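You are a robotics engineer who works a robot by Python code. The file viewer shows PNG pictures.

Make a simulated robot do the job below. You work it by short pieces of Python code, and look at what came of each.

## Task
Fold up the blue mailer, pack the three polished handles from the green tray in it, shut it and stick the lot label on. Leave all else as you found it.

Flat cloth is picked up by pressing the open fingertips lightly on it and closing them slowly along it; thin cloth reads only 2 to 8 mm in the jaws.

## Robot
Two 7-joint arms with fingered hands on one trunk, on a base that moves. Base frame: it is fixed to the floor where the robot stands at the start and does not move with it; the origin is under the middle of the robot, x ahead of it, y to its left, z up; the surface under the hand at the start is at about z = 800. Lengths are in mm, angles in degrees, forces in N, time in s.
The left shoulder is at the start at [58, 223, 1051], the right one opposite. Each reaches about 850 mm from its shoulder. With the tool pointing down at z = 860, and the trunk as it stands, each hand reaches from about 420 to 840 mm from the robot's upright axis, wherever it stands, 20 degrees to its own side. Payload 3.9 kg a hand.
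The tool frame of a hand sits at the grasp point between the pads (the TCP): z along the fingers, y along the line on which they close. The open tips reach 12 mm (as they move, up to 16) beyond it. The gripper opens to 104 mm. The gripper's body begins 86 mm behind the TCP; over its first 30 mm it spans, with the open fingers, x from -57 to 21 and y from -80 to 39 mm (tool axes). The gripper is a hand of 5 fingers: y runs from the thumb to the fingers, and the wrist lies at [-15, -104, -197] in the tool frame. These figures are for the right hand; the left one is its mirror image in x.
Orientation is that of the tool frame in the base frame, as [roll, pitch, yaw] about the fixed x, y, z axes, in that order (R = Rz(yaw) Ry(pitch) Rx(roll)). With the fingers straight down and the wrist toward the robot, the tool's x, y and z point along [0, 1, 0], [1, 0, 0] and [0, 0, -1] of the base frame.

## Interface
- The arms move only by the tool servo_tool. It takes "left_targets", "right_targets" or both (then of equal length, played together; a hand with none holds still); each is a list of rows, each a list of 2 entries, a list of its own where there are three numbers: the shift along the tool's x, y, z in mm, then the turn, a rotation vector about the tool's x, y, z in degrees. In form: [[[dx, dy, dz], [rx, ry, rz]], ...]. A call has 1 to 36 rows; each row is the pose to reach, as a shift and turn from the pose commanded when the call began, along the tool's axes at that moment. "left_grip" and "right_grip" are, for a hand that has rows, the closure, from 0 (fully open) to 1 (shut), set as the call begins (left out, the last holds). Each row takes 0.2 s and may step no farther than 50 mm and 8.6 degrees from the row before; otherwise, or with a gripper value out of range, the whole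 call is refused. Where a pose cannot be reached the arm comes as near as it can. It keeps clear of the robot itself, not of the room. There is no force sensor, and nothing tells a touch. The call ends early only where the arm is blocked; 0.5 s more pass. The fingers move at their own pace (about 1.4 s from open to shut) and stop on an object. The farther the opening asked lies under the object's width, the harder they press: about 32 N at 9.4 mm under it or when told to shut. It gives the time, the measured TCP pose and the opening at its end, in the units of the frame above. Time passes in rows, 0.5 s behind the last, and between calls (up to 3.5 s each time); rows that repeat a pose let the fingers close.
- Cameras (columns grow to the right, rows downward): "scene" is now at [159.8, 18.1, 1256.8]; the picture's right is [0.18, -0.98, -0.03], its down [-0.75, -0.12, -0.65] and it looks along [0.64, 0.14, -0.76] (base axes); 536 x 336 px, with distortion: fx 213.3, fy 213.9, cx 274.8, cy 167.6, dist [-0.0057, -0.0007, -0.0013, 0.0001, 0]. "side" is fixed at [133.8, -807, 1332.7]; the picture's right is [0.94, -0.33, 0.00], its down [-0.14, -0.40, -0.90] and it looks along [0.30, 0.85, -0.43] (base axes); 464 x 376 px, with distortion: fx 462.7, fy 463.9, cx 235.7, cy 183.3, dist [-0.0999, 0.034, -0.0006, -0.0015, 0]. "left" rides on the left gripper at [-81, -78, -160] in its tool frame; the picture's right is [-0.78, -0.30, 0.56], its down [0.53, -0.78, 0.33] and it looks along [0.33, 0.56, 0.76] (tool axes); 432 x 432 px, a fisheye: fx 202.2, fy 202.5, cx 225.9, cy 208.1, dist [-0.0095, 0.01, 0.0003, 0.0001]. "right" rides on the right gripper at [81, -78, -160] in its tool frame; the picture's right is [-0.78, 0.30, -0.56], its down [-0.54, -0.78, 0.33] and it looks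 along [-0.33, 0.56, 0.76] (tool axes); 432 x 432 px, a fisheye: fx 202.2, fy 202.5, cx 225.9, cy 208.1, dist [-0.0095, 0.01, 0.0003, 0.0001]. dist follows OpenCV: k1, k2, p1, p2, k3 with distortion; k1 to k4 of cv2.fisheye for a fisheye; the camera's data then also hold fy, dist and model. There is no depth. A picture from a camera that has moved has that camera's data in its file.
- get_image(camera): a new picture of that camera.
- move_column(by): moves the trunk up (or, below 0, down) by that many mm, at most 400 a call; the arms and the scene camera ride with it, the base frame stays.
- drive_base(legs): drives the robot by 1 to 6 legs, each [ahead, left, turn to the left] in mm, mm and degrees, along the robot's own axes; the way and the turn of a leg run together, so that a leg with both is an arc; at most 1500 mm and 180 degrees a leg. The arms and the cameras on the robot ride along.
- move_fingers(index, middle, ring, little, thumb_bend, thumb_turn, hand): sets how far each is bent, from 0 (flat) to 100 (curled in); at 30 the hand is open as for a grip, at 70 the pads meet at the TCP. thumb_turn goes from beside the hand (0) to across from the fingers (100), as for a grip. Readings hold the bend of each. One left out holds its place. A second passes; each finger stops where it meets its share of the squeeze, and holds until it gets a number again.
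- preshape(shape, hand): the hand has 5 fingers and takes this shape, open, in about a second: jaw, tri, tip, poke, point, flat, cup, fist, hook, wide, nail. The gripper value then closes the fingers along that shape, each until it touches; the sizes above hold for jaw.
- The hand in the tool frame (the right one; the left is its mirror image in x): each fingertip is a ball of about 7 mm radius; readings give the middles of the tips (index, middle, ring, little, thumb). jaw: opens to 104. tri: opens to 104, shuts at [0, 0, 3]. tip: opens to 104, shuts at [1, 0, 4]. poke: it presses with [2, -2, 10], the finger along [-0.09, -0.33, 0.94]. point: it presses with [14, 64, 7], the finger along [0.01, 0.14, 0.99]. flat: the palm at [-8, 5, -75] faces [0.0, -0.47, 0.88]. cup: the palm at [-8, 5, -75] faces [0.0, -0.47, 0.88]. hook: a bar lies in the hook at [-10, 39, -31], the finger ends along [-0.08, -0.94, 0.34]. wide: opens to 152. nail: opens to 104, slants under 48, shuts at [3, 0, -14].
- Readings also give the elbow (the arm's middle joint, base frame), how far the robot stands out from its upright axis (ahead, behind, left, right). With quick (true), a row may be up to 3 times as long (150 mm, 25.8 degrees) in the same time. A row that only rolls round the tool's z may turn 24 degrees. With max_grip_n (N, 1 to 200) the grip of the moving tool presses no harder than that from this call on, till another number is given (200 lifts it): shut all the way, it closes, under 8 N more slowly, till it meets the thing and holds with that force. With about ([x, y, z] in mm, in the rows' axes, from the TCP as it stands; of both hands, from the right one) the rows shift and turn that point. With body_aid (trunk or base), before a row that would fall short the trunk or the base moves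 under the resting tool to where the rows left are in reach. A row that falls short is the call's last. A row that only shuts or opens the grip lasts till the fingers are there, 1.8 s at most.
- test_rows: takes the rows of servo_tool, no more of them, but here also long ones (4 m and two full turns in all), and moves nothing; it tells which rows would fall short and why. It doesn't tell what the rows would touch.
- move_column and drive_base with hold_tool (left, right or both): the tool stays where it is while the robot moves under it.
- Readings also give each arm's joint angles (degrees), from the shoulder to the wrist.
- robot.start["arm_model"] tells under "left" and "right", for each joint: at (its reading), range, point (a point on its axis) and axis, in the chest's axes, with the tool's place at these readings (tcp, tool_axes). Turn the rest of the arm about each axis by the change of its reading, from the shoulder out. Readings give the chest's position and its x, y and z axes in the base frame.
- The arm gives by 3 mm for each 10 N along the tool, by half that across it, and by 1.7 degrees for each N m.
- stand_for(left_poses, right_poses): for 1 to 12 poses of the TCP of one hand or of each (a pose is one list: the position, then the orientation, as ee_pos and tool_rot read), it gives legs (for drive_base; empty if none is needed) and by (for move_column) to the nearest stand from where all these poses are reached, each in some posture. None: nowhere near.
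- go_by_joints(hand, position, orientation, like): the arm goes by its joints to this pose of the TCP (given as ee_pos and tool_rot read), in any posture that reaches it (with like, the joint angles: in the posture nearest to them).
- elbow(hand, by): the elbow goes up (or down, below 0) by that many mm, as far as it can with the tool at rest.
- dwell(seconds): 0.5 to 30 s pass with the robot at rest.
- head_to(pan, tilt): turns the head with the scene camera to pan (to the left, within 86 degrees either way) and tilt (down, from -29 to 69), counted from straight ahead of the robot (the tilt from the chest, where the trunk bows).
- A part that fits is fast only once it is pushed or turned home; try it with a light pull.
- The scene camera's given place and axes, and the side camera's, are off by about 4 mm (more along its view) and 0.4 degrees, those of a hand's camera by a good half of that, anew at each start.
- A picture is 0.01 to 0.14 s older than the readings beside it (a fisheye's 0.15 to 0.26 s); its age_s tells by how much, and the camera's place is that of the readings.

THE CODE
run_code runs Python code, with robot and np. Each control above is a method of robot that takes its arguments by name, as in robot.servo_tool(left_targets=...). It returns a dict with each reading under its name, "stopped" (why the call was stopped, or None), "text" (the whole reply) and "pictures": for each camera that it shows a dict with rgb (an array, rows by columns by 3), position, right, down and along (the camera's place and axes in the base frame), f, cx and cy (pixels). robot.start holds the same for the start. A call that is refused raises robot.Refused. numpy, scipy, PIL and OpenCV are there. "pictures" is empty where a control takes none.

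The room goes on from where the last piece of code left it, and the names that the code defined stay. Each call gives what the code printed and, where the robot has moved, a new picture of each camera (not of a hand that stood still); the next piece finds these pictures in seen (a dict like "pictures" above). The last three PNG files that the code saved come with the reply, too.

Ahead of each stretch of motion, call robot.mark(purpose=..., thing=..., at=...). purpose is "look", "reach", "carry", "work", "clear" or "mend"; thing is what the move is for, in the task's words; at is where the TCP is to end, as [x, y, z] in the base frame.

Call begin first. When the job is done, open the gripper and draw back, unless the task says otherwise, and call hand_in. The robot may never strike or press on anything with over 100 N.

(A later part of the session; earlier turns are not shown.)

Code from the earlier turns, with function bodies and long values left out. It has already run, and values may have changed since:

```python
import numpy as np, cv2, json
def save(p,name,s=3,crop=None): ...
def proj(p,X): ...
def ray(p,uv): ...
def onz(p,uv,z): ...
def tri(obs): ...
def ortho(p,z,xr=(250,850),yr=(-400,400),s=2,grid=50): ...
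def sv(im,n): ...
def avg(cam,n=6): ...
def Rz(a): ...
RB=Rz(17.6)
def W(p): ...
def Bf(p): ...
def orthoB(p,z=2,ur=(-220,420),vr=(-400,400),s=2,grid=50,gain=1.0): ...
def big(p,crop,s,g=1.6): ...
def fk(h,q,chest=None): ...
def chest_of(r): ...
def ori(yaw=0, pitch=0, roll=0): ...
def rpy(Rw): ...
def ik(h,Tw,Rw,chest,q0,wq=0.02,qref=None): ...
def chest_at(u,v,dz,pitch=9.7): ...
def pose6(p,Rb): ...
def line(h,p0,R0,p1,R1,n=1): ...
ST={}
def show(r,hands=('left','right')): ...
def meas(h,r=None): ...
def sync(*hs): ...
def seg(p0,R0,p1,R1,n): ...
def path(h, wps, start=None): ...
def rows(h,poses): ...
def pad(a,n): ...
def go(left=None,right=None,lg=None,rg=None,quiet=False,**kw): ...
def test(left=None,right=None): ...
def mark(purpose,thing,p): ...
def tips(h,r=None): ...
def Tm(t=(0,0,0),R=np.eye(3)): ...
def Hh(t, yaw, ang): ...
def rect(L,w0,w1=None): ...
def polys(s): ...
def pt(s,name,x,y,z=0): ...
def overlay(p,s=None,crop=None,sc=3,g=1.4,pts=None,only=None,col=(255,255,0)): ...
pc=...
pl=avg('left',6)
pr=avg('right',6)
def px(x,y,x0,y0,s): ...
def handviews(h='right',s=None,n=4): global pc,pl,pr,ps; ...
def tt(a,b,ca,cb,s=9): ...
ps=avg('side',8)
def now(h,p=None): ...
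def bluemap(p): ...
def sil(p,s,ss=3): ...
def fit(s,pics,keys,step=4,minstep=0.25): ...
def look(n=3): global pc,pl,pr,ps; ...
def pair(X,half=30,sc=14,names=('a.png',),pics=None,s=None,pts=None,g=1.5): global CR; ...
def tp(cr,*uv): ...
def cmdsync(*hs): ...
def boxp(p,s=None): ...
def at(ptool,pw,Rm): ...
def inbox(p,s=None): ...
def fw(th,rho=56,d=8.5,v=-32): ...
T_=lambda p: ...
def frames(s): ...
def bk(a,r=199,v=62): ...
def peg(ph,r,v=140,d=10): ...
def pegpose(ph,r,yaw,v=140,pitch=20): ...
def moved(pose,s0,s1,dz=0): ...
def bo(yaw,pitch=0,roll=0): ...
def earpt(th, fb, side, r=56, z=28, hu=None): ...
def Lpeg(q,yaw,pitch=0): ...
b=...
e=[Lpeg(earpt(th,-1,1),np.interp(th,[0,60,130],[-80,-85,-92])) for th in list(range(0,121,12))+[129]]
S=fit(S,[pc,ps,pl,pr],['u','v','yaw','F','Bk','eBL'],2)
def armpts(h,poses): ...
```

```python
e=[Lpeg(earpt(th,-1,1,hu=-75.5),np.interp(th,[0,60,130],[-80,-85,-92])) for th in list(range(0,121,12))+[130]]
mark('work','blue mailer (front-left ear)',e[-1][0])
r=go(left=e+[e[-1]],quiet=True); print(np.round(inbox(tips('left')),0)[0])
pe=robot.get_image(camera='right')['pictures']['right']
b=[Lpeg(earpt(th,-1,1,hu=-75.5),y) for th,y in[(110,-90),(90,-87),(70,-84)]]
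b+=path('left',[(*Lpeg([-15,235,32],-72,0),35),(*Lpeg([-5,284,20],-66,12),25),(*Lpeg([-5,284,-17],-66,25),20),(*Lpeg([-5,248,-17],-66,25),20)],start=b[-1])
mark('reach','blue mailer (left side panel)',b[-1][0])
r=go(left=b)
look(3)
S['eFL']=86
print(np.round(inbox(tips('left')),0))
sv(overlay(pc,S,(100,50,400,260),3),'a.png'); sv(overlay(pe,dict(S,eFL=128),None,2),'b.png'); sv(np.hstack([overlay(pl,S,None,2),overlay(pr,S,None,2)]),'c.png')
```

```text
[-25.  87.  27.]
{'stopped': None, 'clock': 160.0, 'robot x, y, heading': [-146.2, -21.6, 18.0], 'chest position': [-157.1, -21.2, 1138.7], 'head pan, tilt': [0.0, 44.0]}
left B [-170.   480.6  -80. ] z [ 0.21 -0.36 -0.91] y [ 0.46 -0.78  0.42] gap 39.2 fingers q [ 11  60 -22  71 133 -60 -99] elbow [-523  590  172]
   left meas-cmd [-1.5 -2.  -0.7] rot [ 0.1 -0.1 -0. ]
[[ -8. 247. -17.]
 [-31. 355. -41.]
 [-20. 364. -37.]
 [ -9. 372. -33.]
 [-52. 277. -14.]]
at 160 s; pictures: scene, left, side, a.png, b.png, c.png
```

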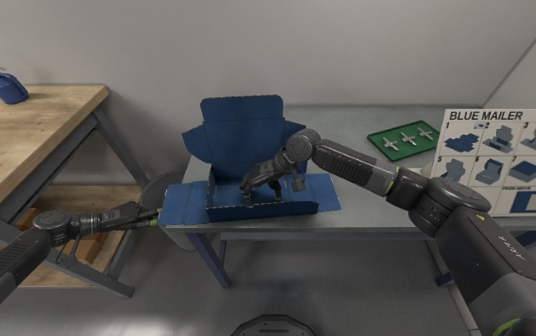

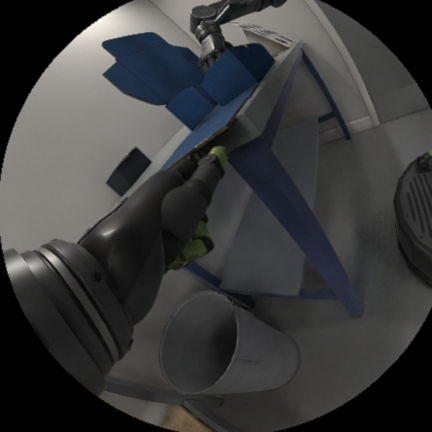

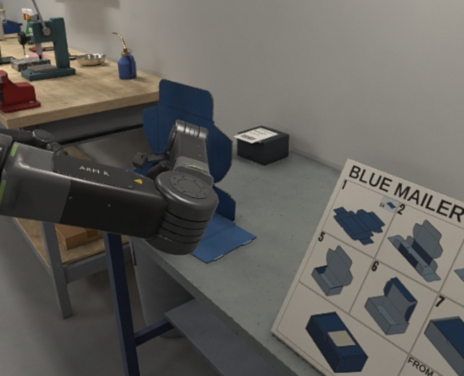

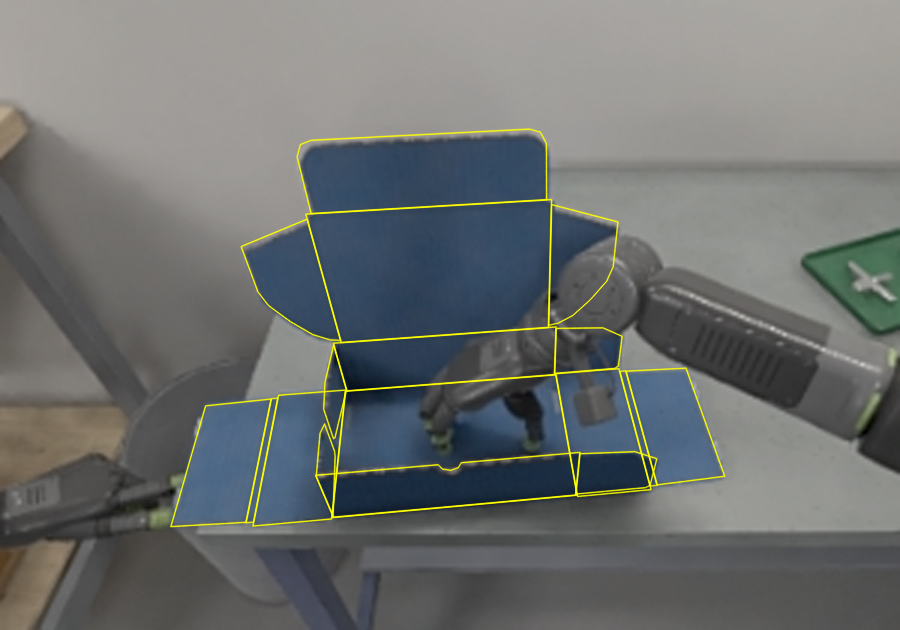

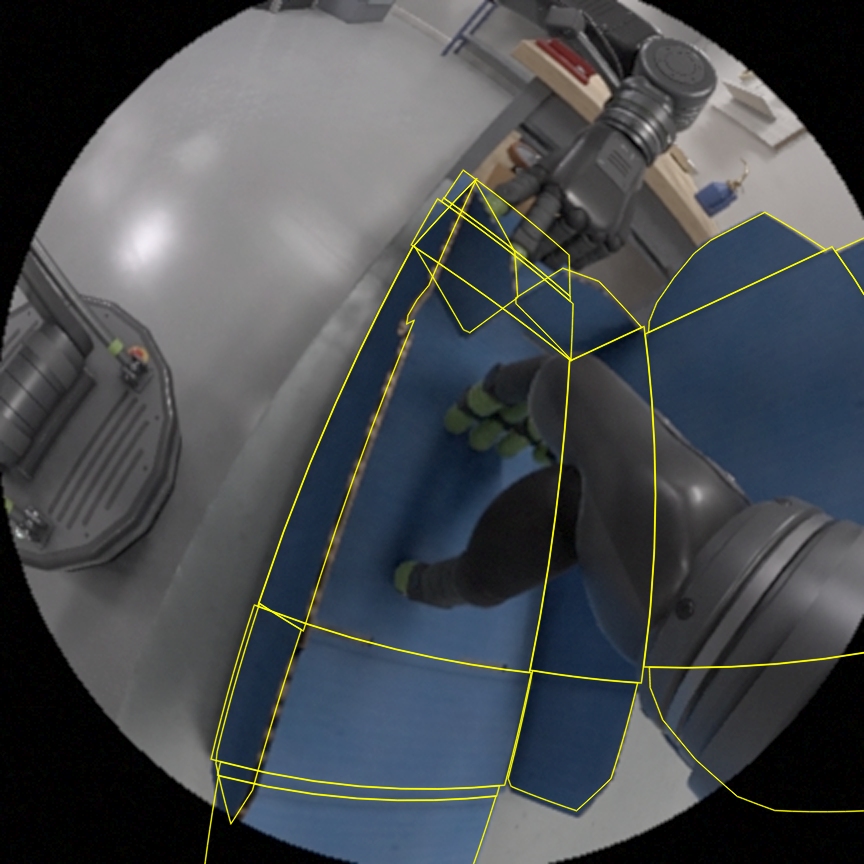

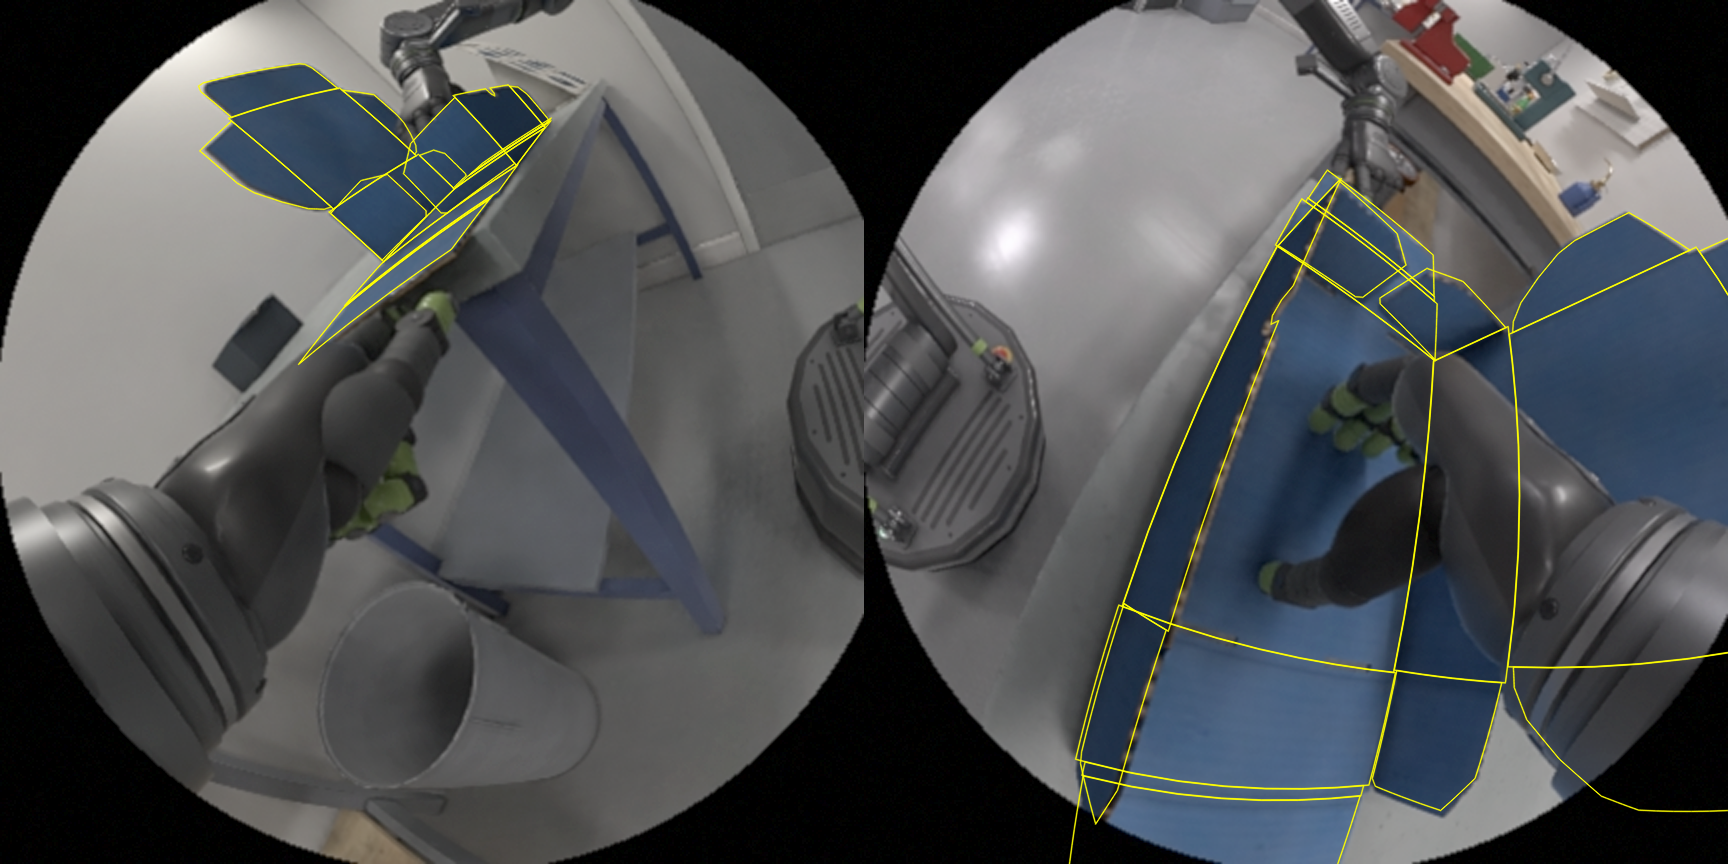

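```python
def sidept(sl,r,c,side=1,u=-5,off=8.5):
    D=lambda a:np.array([np.cos(np.radians(a)),np.sin(np.radians(a))])
    P=np.array([117.5,1.5])+72*D(sl)+7*D(sl+r/2)+c*D(sl+r)+off*D(sl+r-90)
    return np.array([u,side*P[0],P[1]])
ks=[(0,0,50,25),(8,3,48,25),(17,6,46,25),(26,9,44,23),(35,12,42,21),(44,15,41,18),(53,18,40,15),(62,21,40,12),(71,25,40,9),(80,29,40,6),(86,36,40,3)]
e=[Lpeg(sidept(a,b_,c),-66,p) for a,b_,c,p in ks]
print([sidept(a,b_,c).round(0)[1:] for a,b_,c,p in ks])
test(left=e)
mark('work','blue mailer (left side wall)',e[-1][0])
r=go(left=e)
look(3)
S.update(sL=86,r1L=18,r2L=18)
print(np.round(inbox(tips('left')),0))
sv(overlay(pc,S,(100,50,400,260),3),'a.png'); sv(np.hstack([overlay(pl,S,None,2),overlay(pr,S,None,2)]),'c.png')
```

```text
[array([246.,  -7.]), array([244.,  13.]), array([239.,  35.]), array([229.,  55.]), array([217.,  72.]), array([202.,  88.]), array([185., 100.]), array([167., 110.]), array([146., 117.]), array([124., 120.]), array([107., 119.])]
every row is in reach
left fingertips at the last pose, as now bent (base frame): [[241.0, 296.0, 919.0], [174.0, 385.0, 938.0], [182.0, 397.0, 943.0], [190.0, 407.0, 948.0], [191.0, 302.0, 939.0]]
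{'stopped': None, 'clock': 162.6, 'robot x, y, heading': [-146.2, -21.5, 18.0], 'chest position': [-156.8, -21.3, 1139.1], 'head pan, tilt': [0.0, 44.0]}
left B [-164.3  359.5   88. ] z [ 0.03 -0.05 -1.  ] y [ 0.51 -0.86  0.05] gap 39.3 fingers q [ 39  68 -34 111  93 -64 -30] elbow [-471  612  239]
   left meas-cmd [-2.3  1.9 -1.7] rot [-0.1  0.   0.4]
[[ -6. 110. 116.]
 [-32. 218. 136.]
 [-20. 226. 141.]
 [ -9. 233. 146.]
 [-50. 135. 138.]]
at 163 s; pictures: scene, left, side, a.png, c.png
```

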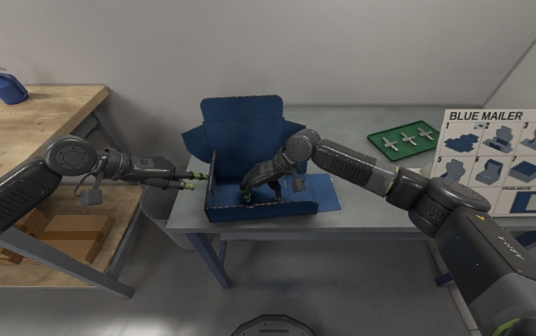

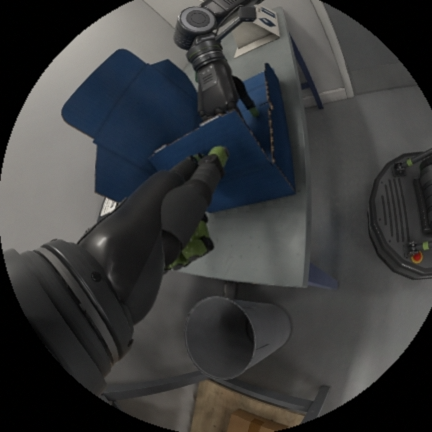

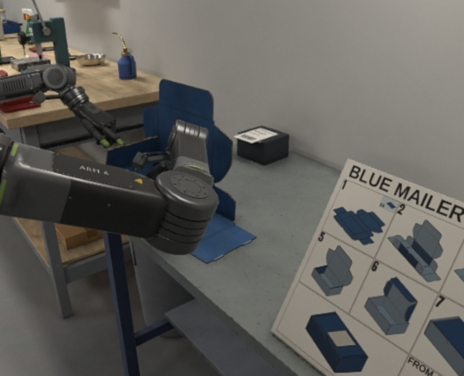

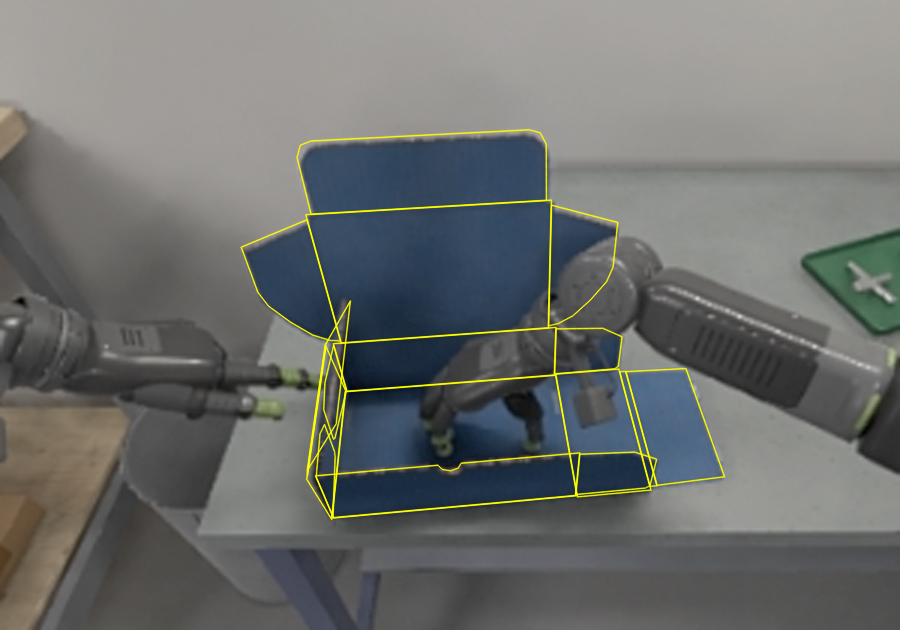

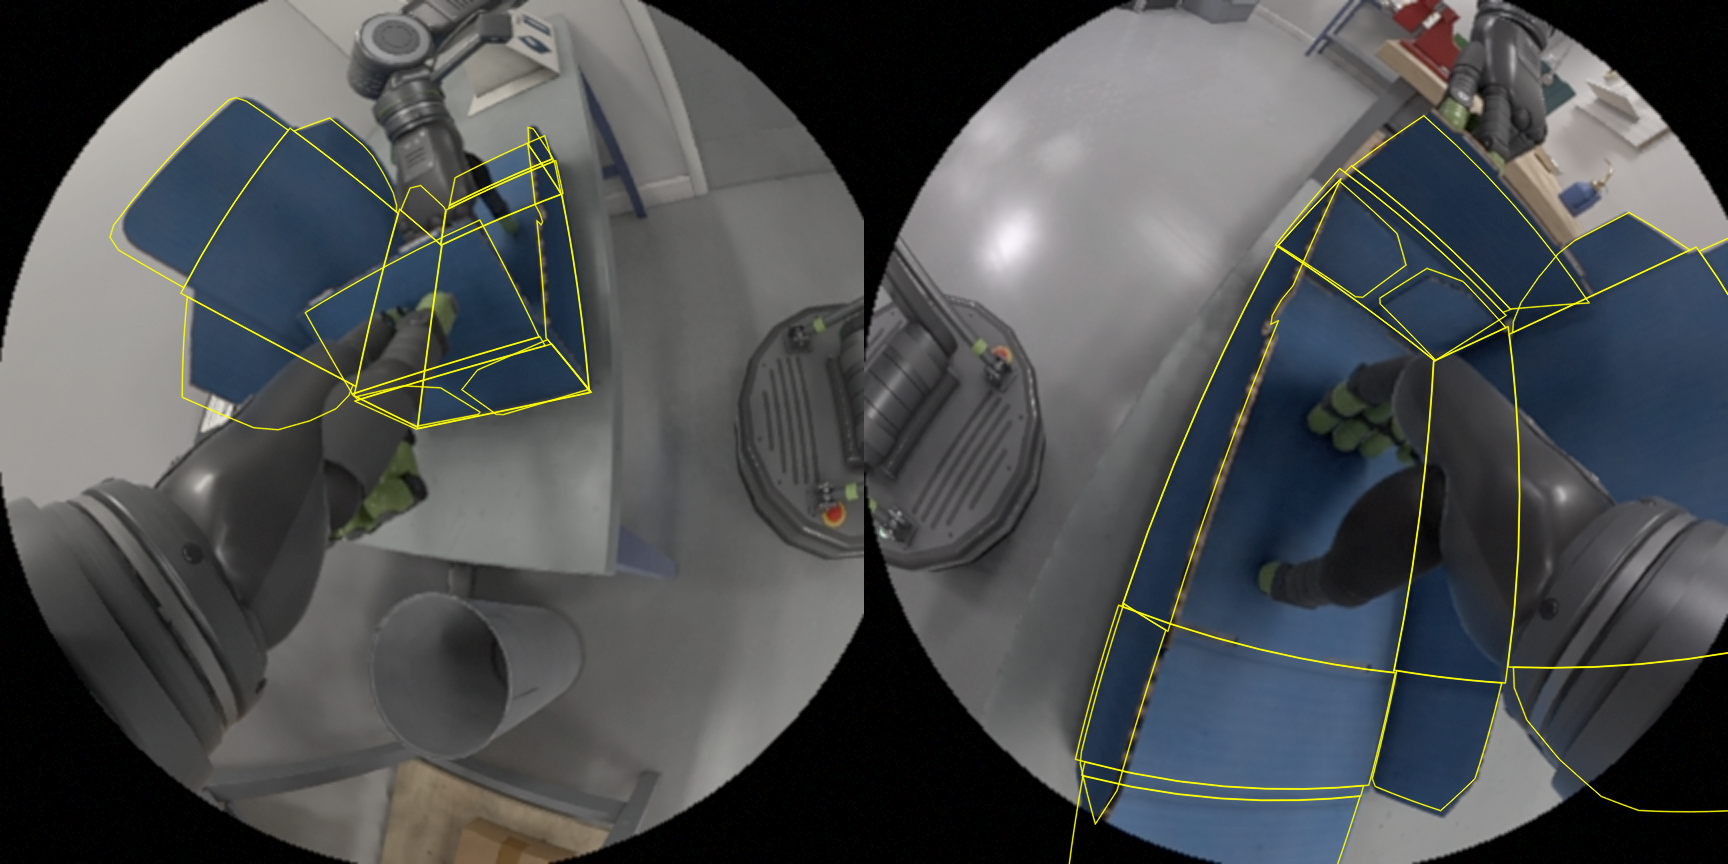

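```python
ks=[(89,48,40,0),(90,62,42,-5),(90,76,44,-10),(90,90,45,-15),(90,103,45,-20),(90,114,45,-24)]
e=[Lpeg(sidept(a,b_,c),-66,p) for a,b_,c,p in ks]
test(left=e)
mark('work','blue mailer (left inner panel)',e[-1][0])
r=go(left=e)
look(3)
S.update(sL=90,r1L=56,r2L=56)
print(np.round(inbox(tips('left')),0))
sv(overlay(pc,S,(100,50,400,260),3),'a.png'); sv(np.hstack([overlay(pl,S,None,2),overlay(pr,S,None,2)]),'c.png')
```

```text
every row is in reach
left fingertips at the last pose, as now bent (base frame): [[257.0, 261.0, 867.0], [206.0, 335.0, 934.0], [215.0, 345.0, 939.0], [225.0, 354.0, 944.0], [217.0, 256.0, 904.0]]
{'stopped': None, 'clock': 164.4, 'robot x, y, heading': [-146.2, -21.6, 18.0], 'chest position': [-157.5, -23.1, 1141.0], 'head pan, tilt': [0.0, 44.0]}
left B [-158.4  319.6   87.2] z [-0.2   0.34 -0.92] y [ 0.47 -0.79 -0.39] gap 39.7 fingers q [ 60  48 -50 107  75 -95 -11] elbow [-362  544  223]
   left meas-cmd [ 0.6 -0.8  3. ] rot [-0.7 -0.4  0.3]
[[ -3.  65.  72.]
 [-21. 157. 137.]
 [ -8. 163. 143.]
 [  4. 167. 147.]
 [-42.  80. 108.]]
at 164 s; pictures: scene, left, side, a.png, c.png
```

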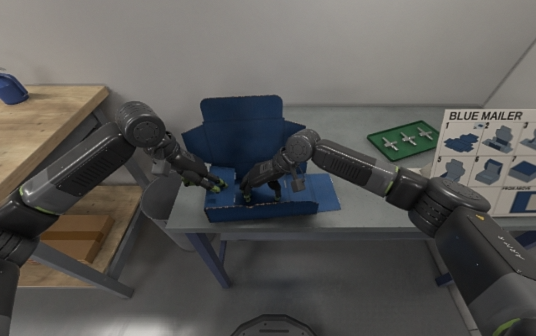

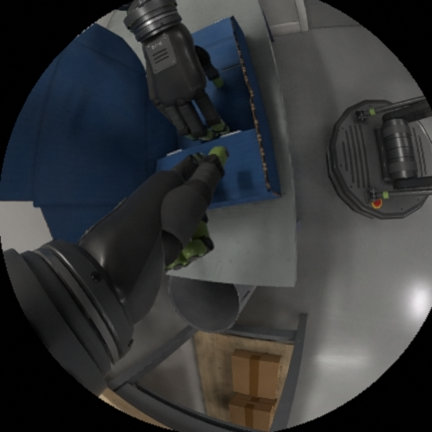

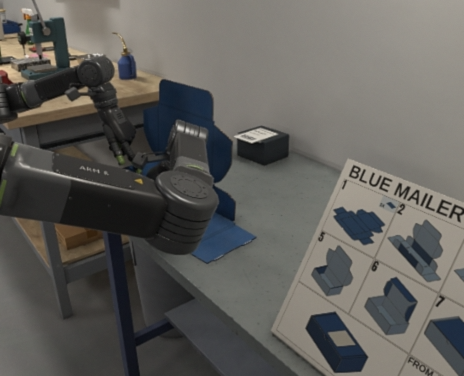

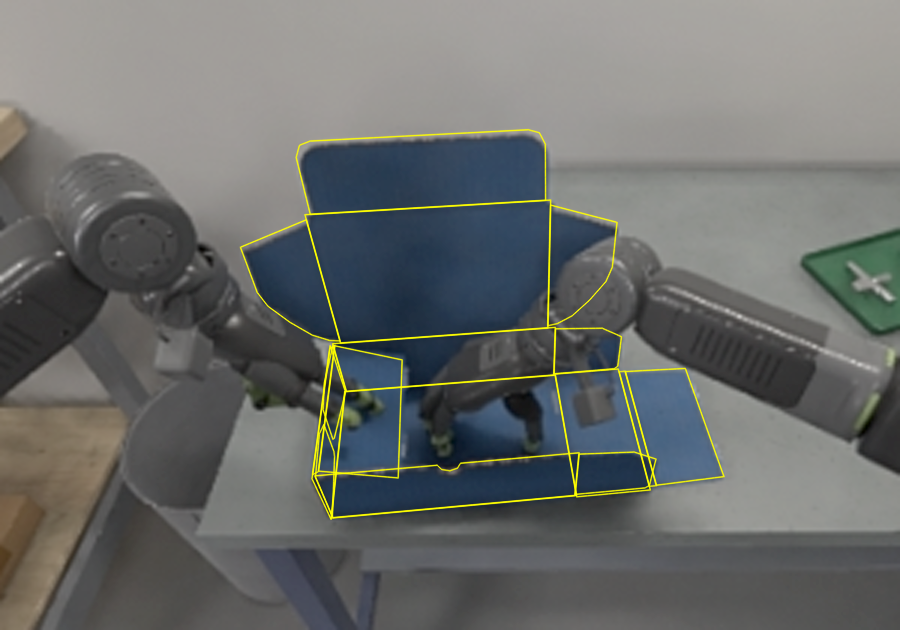

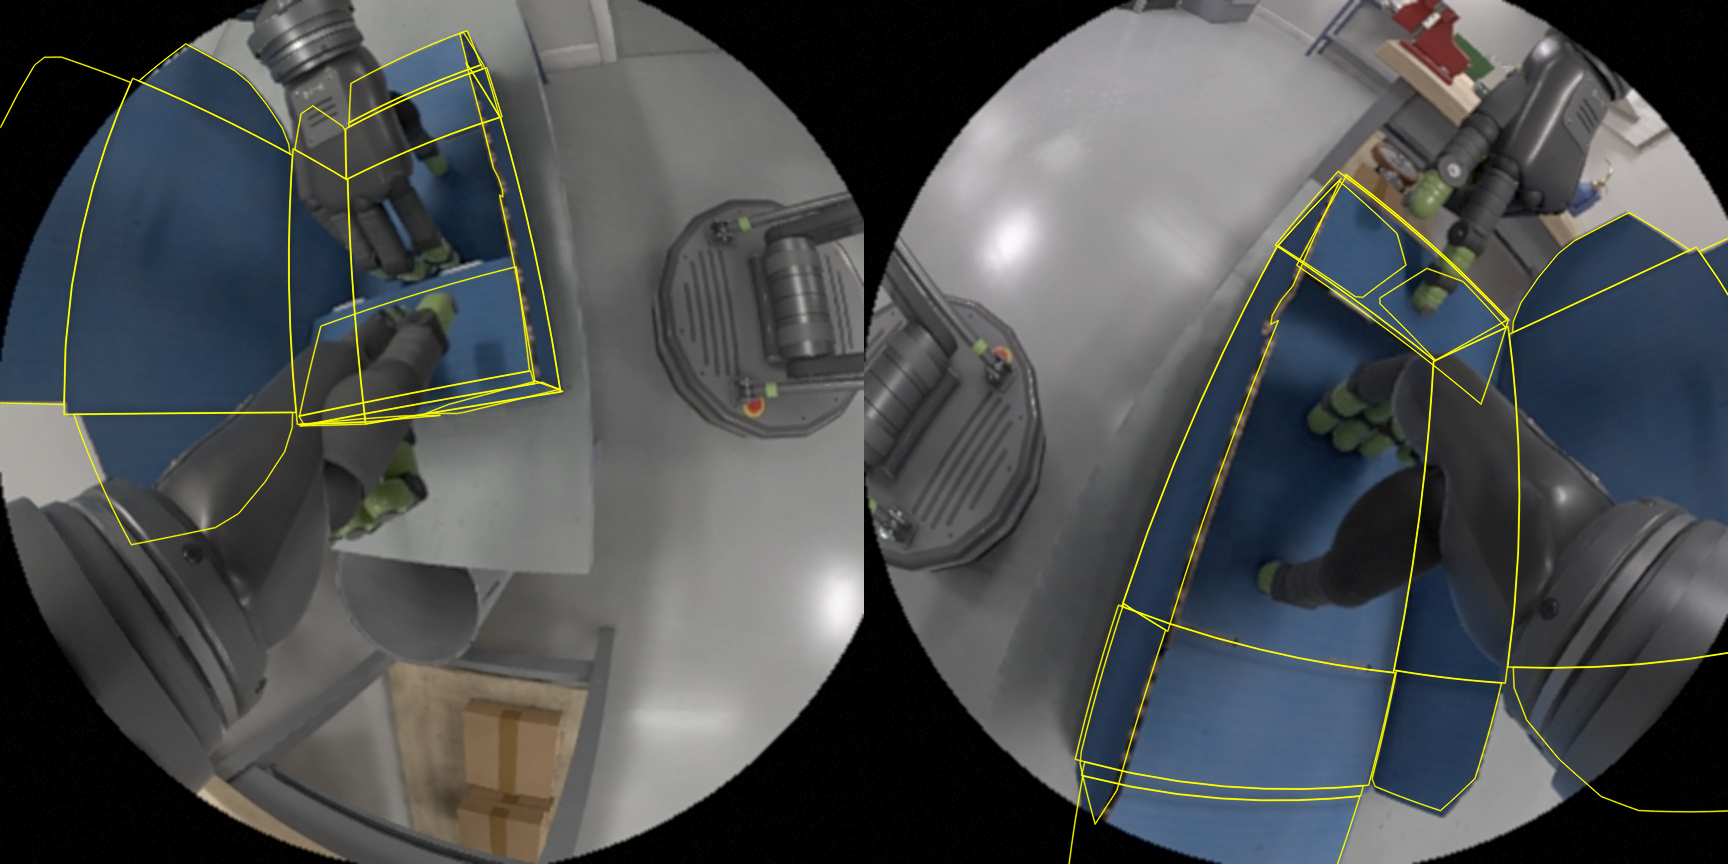

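```python
ks=[(90,98,44,-17),(88,82,42,-10),(80,72,40,-3),(70,63,38,4),(59,55,36,11),(48,47,35,18),(37,38,35,25)]
e=[Lpeg(sidept(a,b_,c),-66-i*1.5,p) for i,(a,b_,c,p) in enumerate(ks)]
print([sidept(a,b_,c).round(0)[1:] for a,b_,c,p in ks])
test(left=e)
mark('clear','blue mailer (left inner panel)',e[-1][0])
r=go(left=e)
look(3)
S.update(sL=46,r1L=25,r2L=25)
print(np.round(inbox(tips('left')),0))
sv(overlay(pc,S,(100,50,400,260),3),'a.png'); sv(np.hstack([overlay(pl,S,None,2),overlay(pr,S,None,2)]),'c.png')
```

```text
[array([67., 80.]), array([76., 95.]), array([ 96., 105.]), array([121., 110.]), array([148., 107.]), array([173.,  97.]), array([196.,  82.])]
every row is in reach
left fingertips at the last pose, as now bent (base frame): [[206.0, 378.0, 883.0], [154.0, 476.0, 859.0], [162.0, 487.0, 863.0], [170.0, 498.0, 867.0], [153.0, 395.0, 886.0]]
{'stopped': None, 'clock': 166.2, 'robot x, y, heading': [-146.2, -21.5, 18.0], 'chest position': [-157.2, -21.2, 1139.2], 'head pan, tilt': [0.0, 44.0]}
left B [-150.9  433.8   19.5] z [ 0.16 -0.4  -0.9 ] y [ 0.33 -0.84  0.43] gap 39.2 fingers q [ 21  64 -24  83 129 -65 -85] elbow [-502  601  202]
   left meas-cmd [ 0.2 -0.9 -0.4] rot [-0.4 -0.3  0.1]
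[[ -6. 196.  84.]
 [-12. 307.  58.]
 [  0. 314.  62.]
 [ 12. 320.  66.]
 [-45. 233.  85.]]
at 166 s; pictures: scene, left, side, a.png, c.png
```

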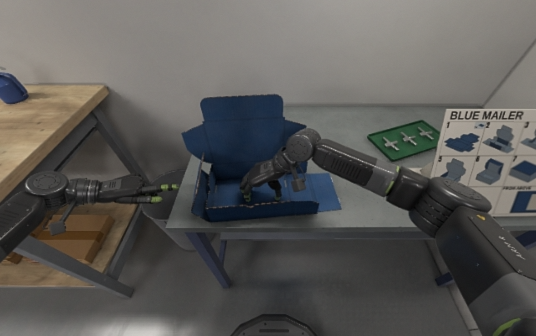

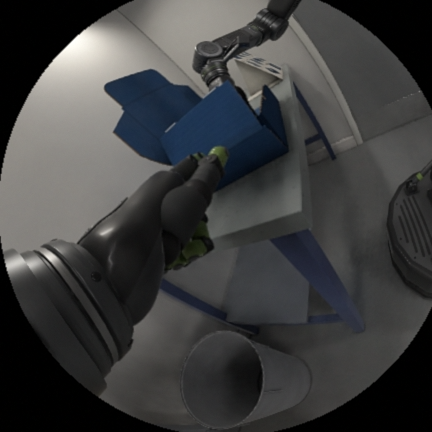

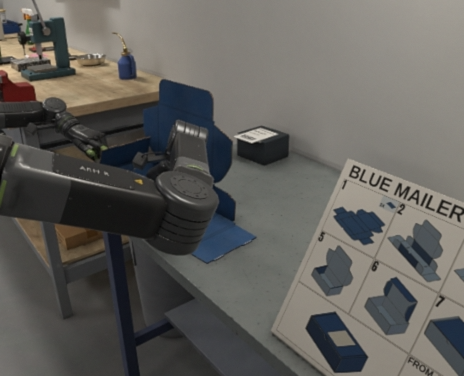

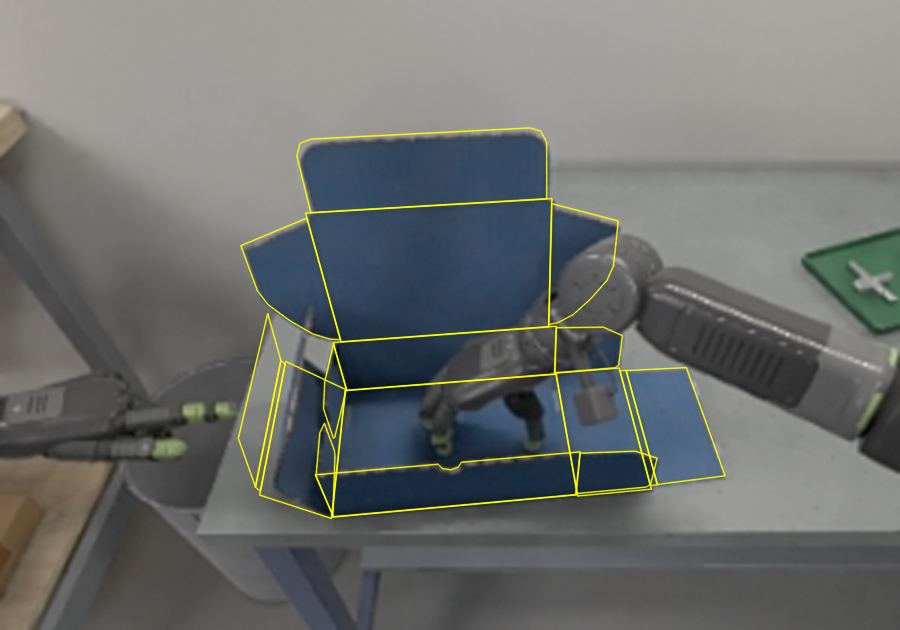

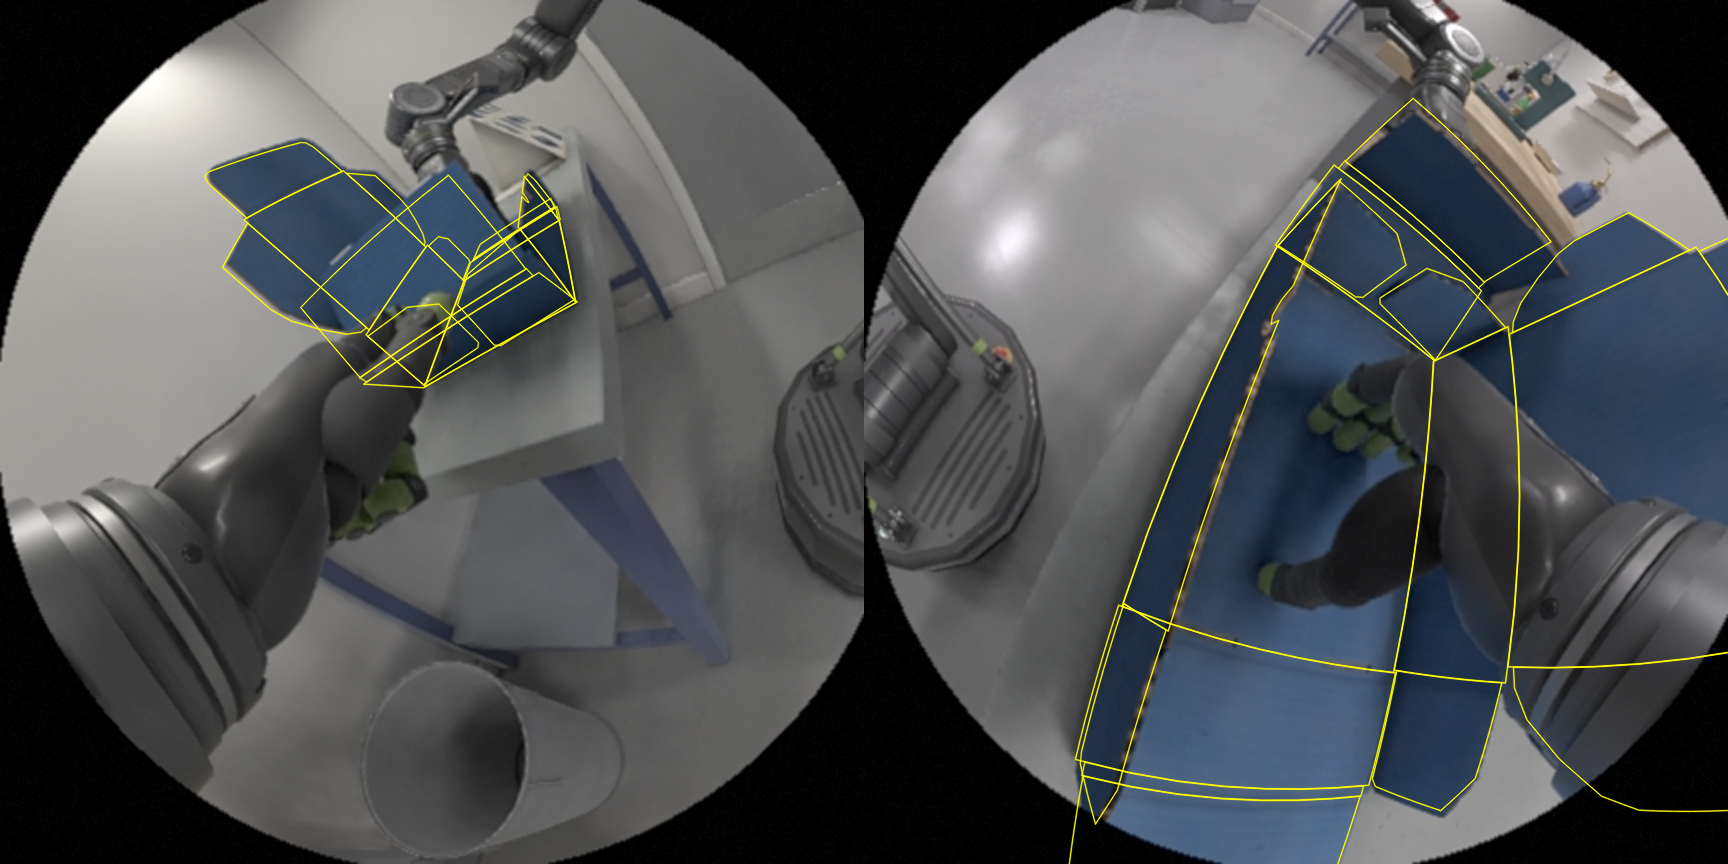

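```python
S.update(sL=57,r1L=30,r2L=30)
S=fit(S,[pc,ps,pl,pr],['sL','r1L','r2L'],2); print({k:round(v,1) for k,v in S.items()})
sv(overlay(pc,S,(100,50,400,260),3,only=['sL','r1L','r2L']),'a.png'); sv(np.hstack([overlay(pl,S,None,2,only=['sL','r1L','r2L']),overlay(pr,S,None,2,only=['sL','r1L','r2L'])]),'c.png')
print(list(polys(S).keys()))
```

```text
{'u': -107.5, 'v': 164, 'yaw': 6.3, 'z': 1.5, 'F': 92, 'Bk': 85, 'Lid': 0.5, 'Tk': 0, 'eFL': 86, 'eFR': -0.2, 'eBL': 86, 'eBR': 0, 'sL': 65.5, 'sR': 0, 'r1L': 26, 'r1R': 0, 'r2L': 27.8, 'r2R': 0, 'dL': 2, 'dR': 0, 'tilt': 0, 'roll': 0}
['base', 'F', 'Bk', 'eFL', 'eFR', 'eBL', 'eBR', 'Lid', 'Tk', 'dL', 'sL', 'r1L', 'r2L', 'dR', 'sR', 'r1R', 'r2R']
at 166 s; pictures: a.png, c.png
```

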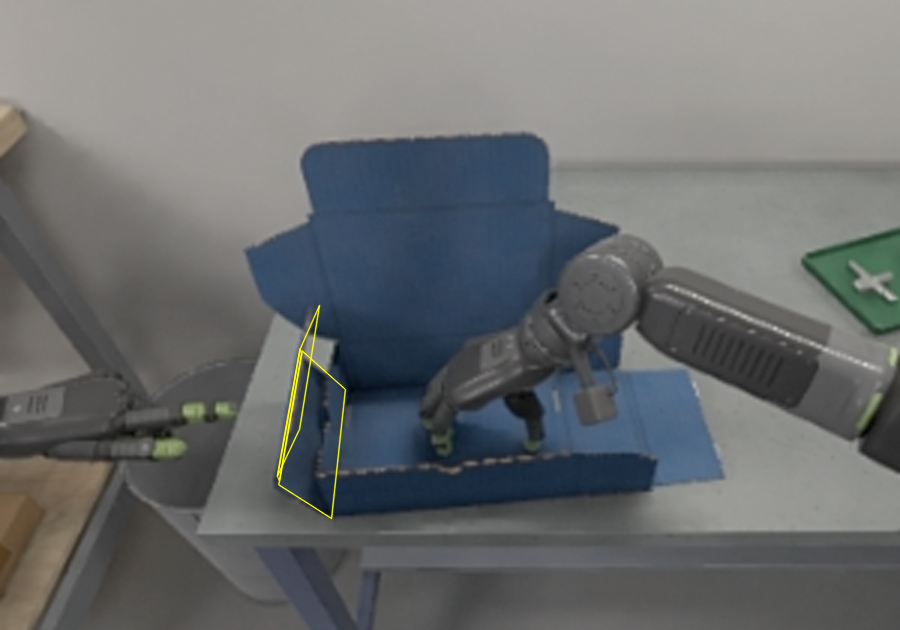

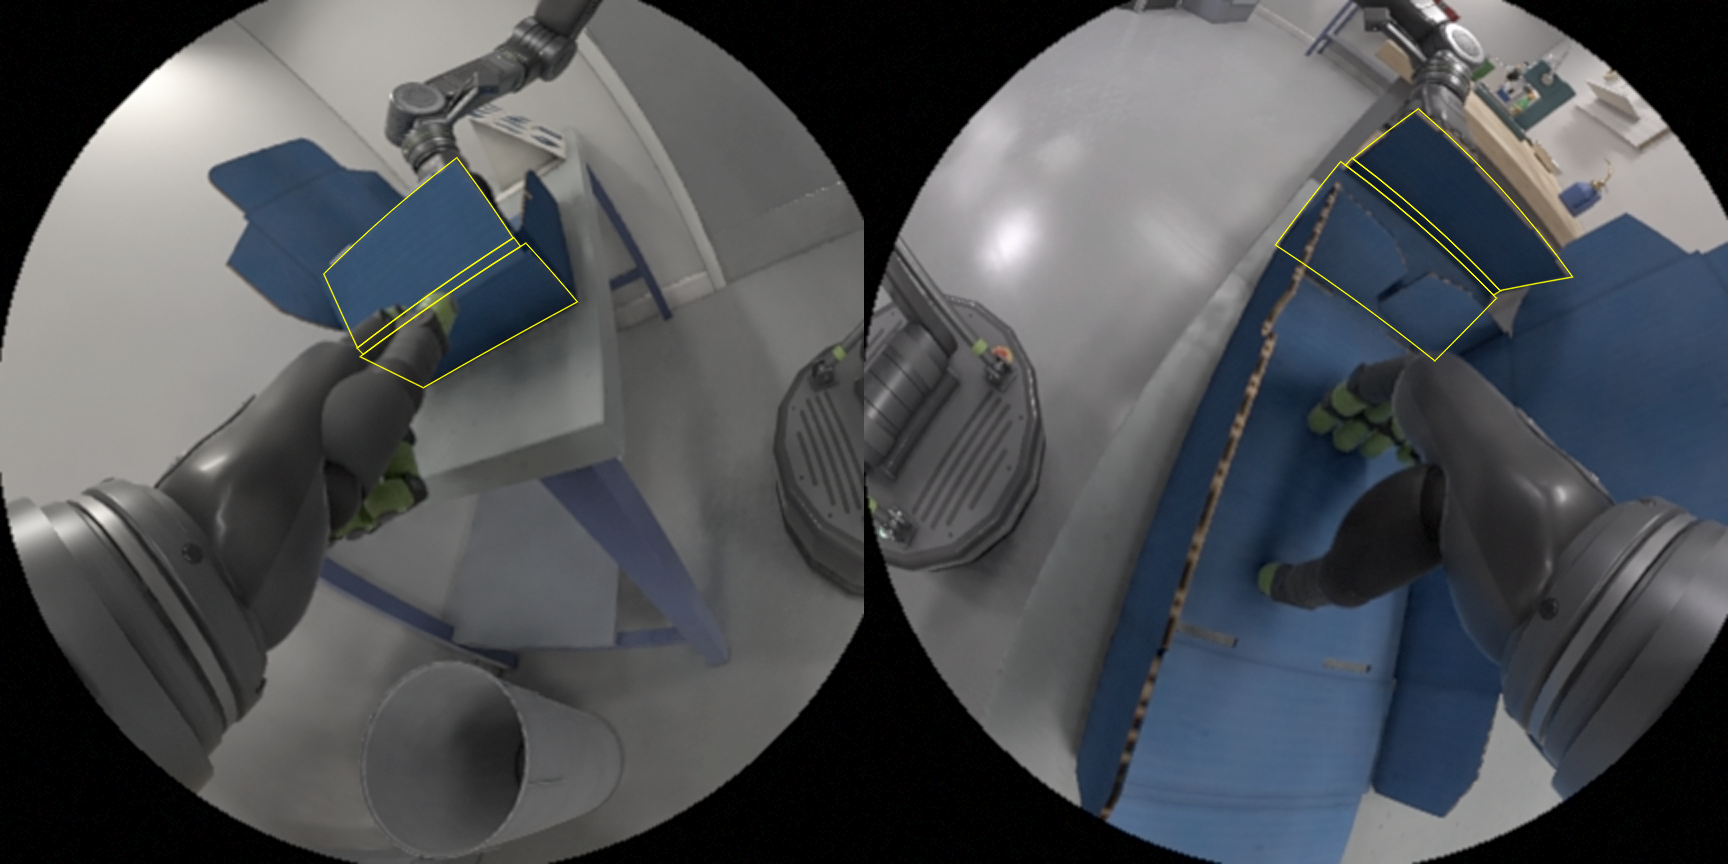

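```python
S.update(sL=64,r1L=26,r2L=27)
def jawpose(tipvz,p,yf=33.5,u=-8,side=1,yaw=None):
    Rm=bo(-90*side if yaw is None else yaw,p)
    return at([0,yf,3.8],boxp([u,side*abs(tipvz[0]),tipvz[1]]),Rm),Rm
ks=[(64,53,36,45),(73,57,37,45),(82,62,38,45),(89,68,40,45),(90,79,42,39),(90,91,43,32),(90,102,46,25),(90,112,48,18),(90,122,51,11)]
e=[jawpose(sidept(a,b_,c)[1:],p) for a,b_,c,p in ks]
for P,Rm in e: print(inbox(P+Rm@[0,33.5,3.8]).round(0),inbox(P+Rm@[0,-33.5,3.8]).round(0),inbox(P).round(0))
b=path('left',[(*jawpose([165,104],45),25),(*e[0],14)])
test(left=b+e)
mark('reach','blue mailer (left inner panel)',e[0][0])
r=robot.preshape(shape='jaw',hand='left'); show(r,['left']); print(r['left_bend'])
```

```text
[ -8. 140. 109.] [ -8. 188.  62.] [ -8. 167.  88.]
[ -8. 120. 111.] [ -8. 167.  64.] [ -8. 146.  90.]
[ -8.  99. 108.] [ -8. 146.  61.] [ -8. 125.  87.]
[ -8.  81. 103.] [ -8. 129.  55.] [ -8. 108.  82.]
[-8. 73. 95.] [ -8. 126.  53.] [ -8. 102.  77.]
[-8. 69. 86.] [ -8. 126.  51.] [ -8. 100.  72.]
[-8. 65. 77.] [ -8. 126.  48.] [-8. 97. 66.]
[-8. 64. 67.] [ -8. 128.  47.] [-8. 97. 61.]
[-8. 64. 57.] [ -8. 129.  44.] [-8. 97. 54.]
every row is in reach
left fingertips at the last pose, as now bent (base frame): [[267.0, 199.0, 897.0], [243.0, 309.0, 900.0], [254.0, 317.0, 905.0], [266.0, 324.0, 909.0], [223.0, 227.0, 911.0]]
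{'stopped': None, 'clock': 167.1, 'robot x, y, heading': [-146.2, -21.6, 18.0], 'chest position': [-157.3, -21.5, 1139.2], 'head pan, tilt': [0.0, 44.0]}
left B [-151.1  433.7   19.6] z [ 0.16 -0.39 -0.91] y [ 0.33 -0.84  0.42] gap 96.4 jaw q [ 21  65 -24  83 129 -65 -85] elbow [-501  603  201]
[29.0, 33.0, 34.0, 38.0, 17.0, 90.0]
at 167 s; pictures: scene, left, side
```

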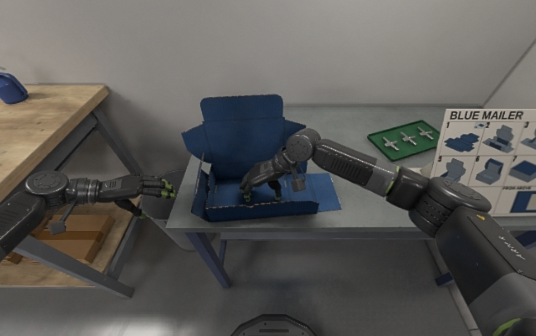

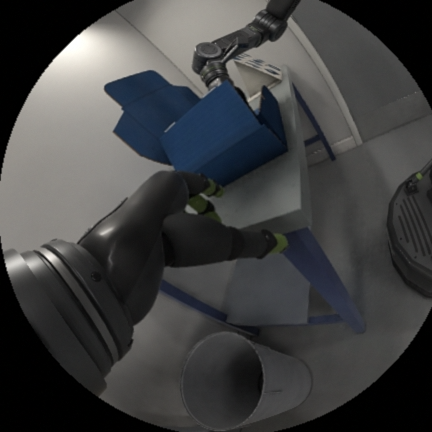

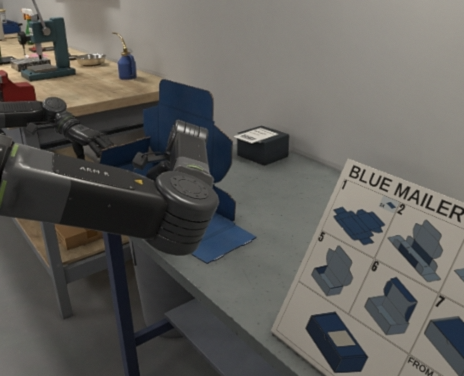

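```python
r=go(left=b,lg=0.5,max_grip_n=200,quiet=True)
mark('work','blue mailer (left inner panel)',e[-1][0])
r=go(left=e[1:])
look(3)
S.update(sL=90,r1L=60,r2L=60)
print(np.round(inbox(tips('left')),0))
only=['sL','r1L','r2L']
sv(overlay(pc,S,(100,50,400,260),3,only=only),'a.png'); sv(np.hstack([overlay(pl,S,None,2,only=only),overlay(pr,S,None,2,only=only)]),'c.png')
```

```text
{'stopped': None, 'clock': 171.2, 'robot x, y, heading': [-146.2, -21.6, 18.0], 'chest position': [-156.4, -22.6, 1139.4], 'head pan, tilt': [0.0, 44.0]}
left B [-126.2  258.3   54.6] z [ 0.02 -0.19 -0.98] y [ 0.11 -0.97  0.2 ] gap 52.5 jaw q [ 51  49 -47  95 102 -69 -56] elbow [-388  547  190]
   left meas-cmd [-0.1 -1.4  0.2] rot [-0.3 -0.1 -0.1]
[[-14.  62.  58.]
 [  3.  62.  57.]
 [ 18.  62.  61.]
 [ 35.  63.  73.]
 [ -8. 128.  45.]]
at 171 s; pictures: scene, left, side, a.png, c.png
```

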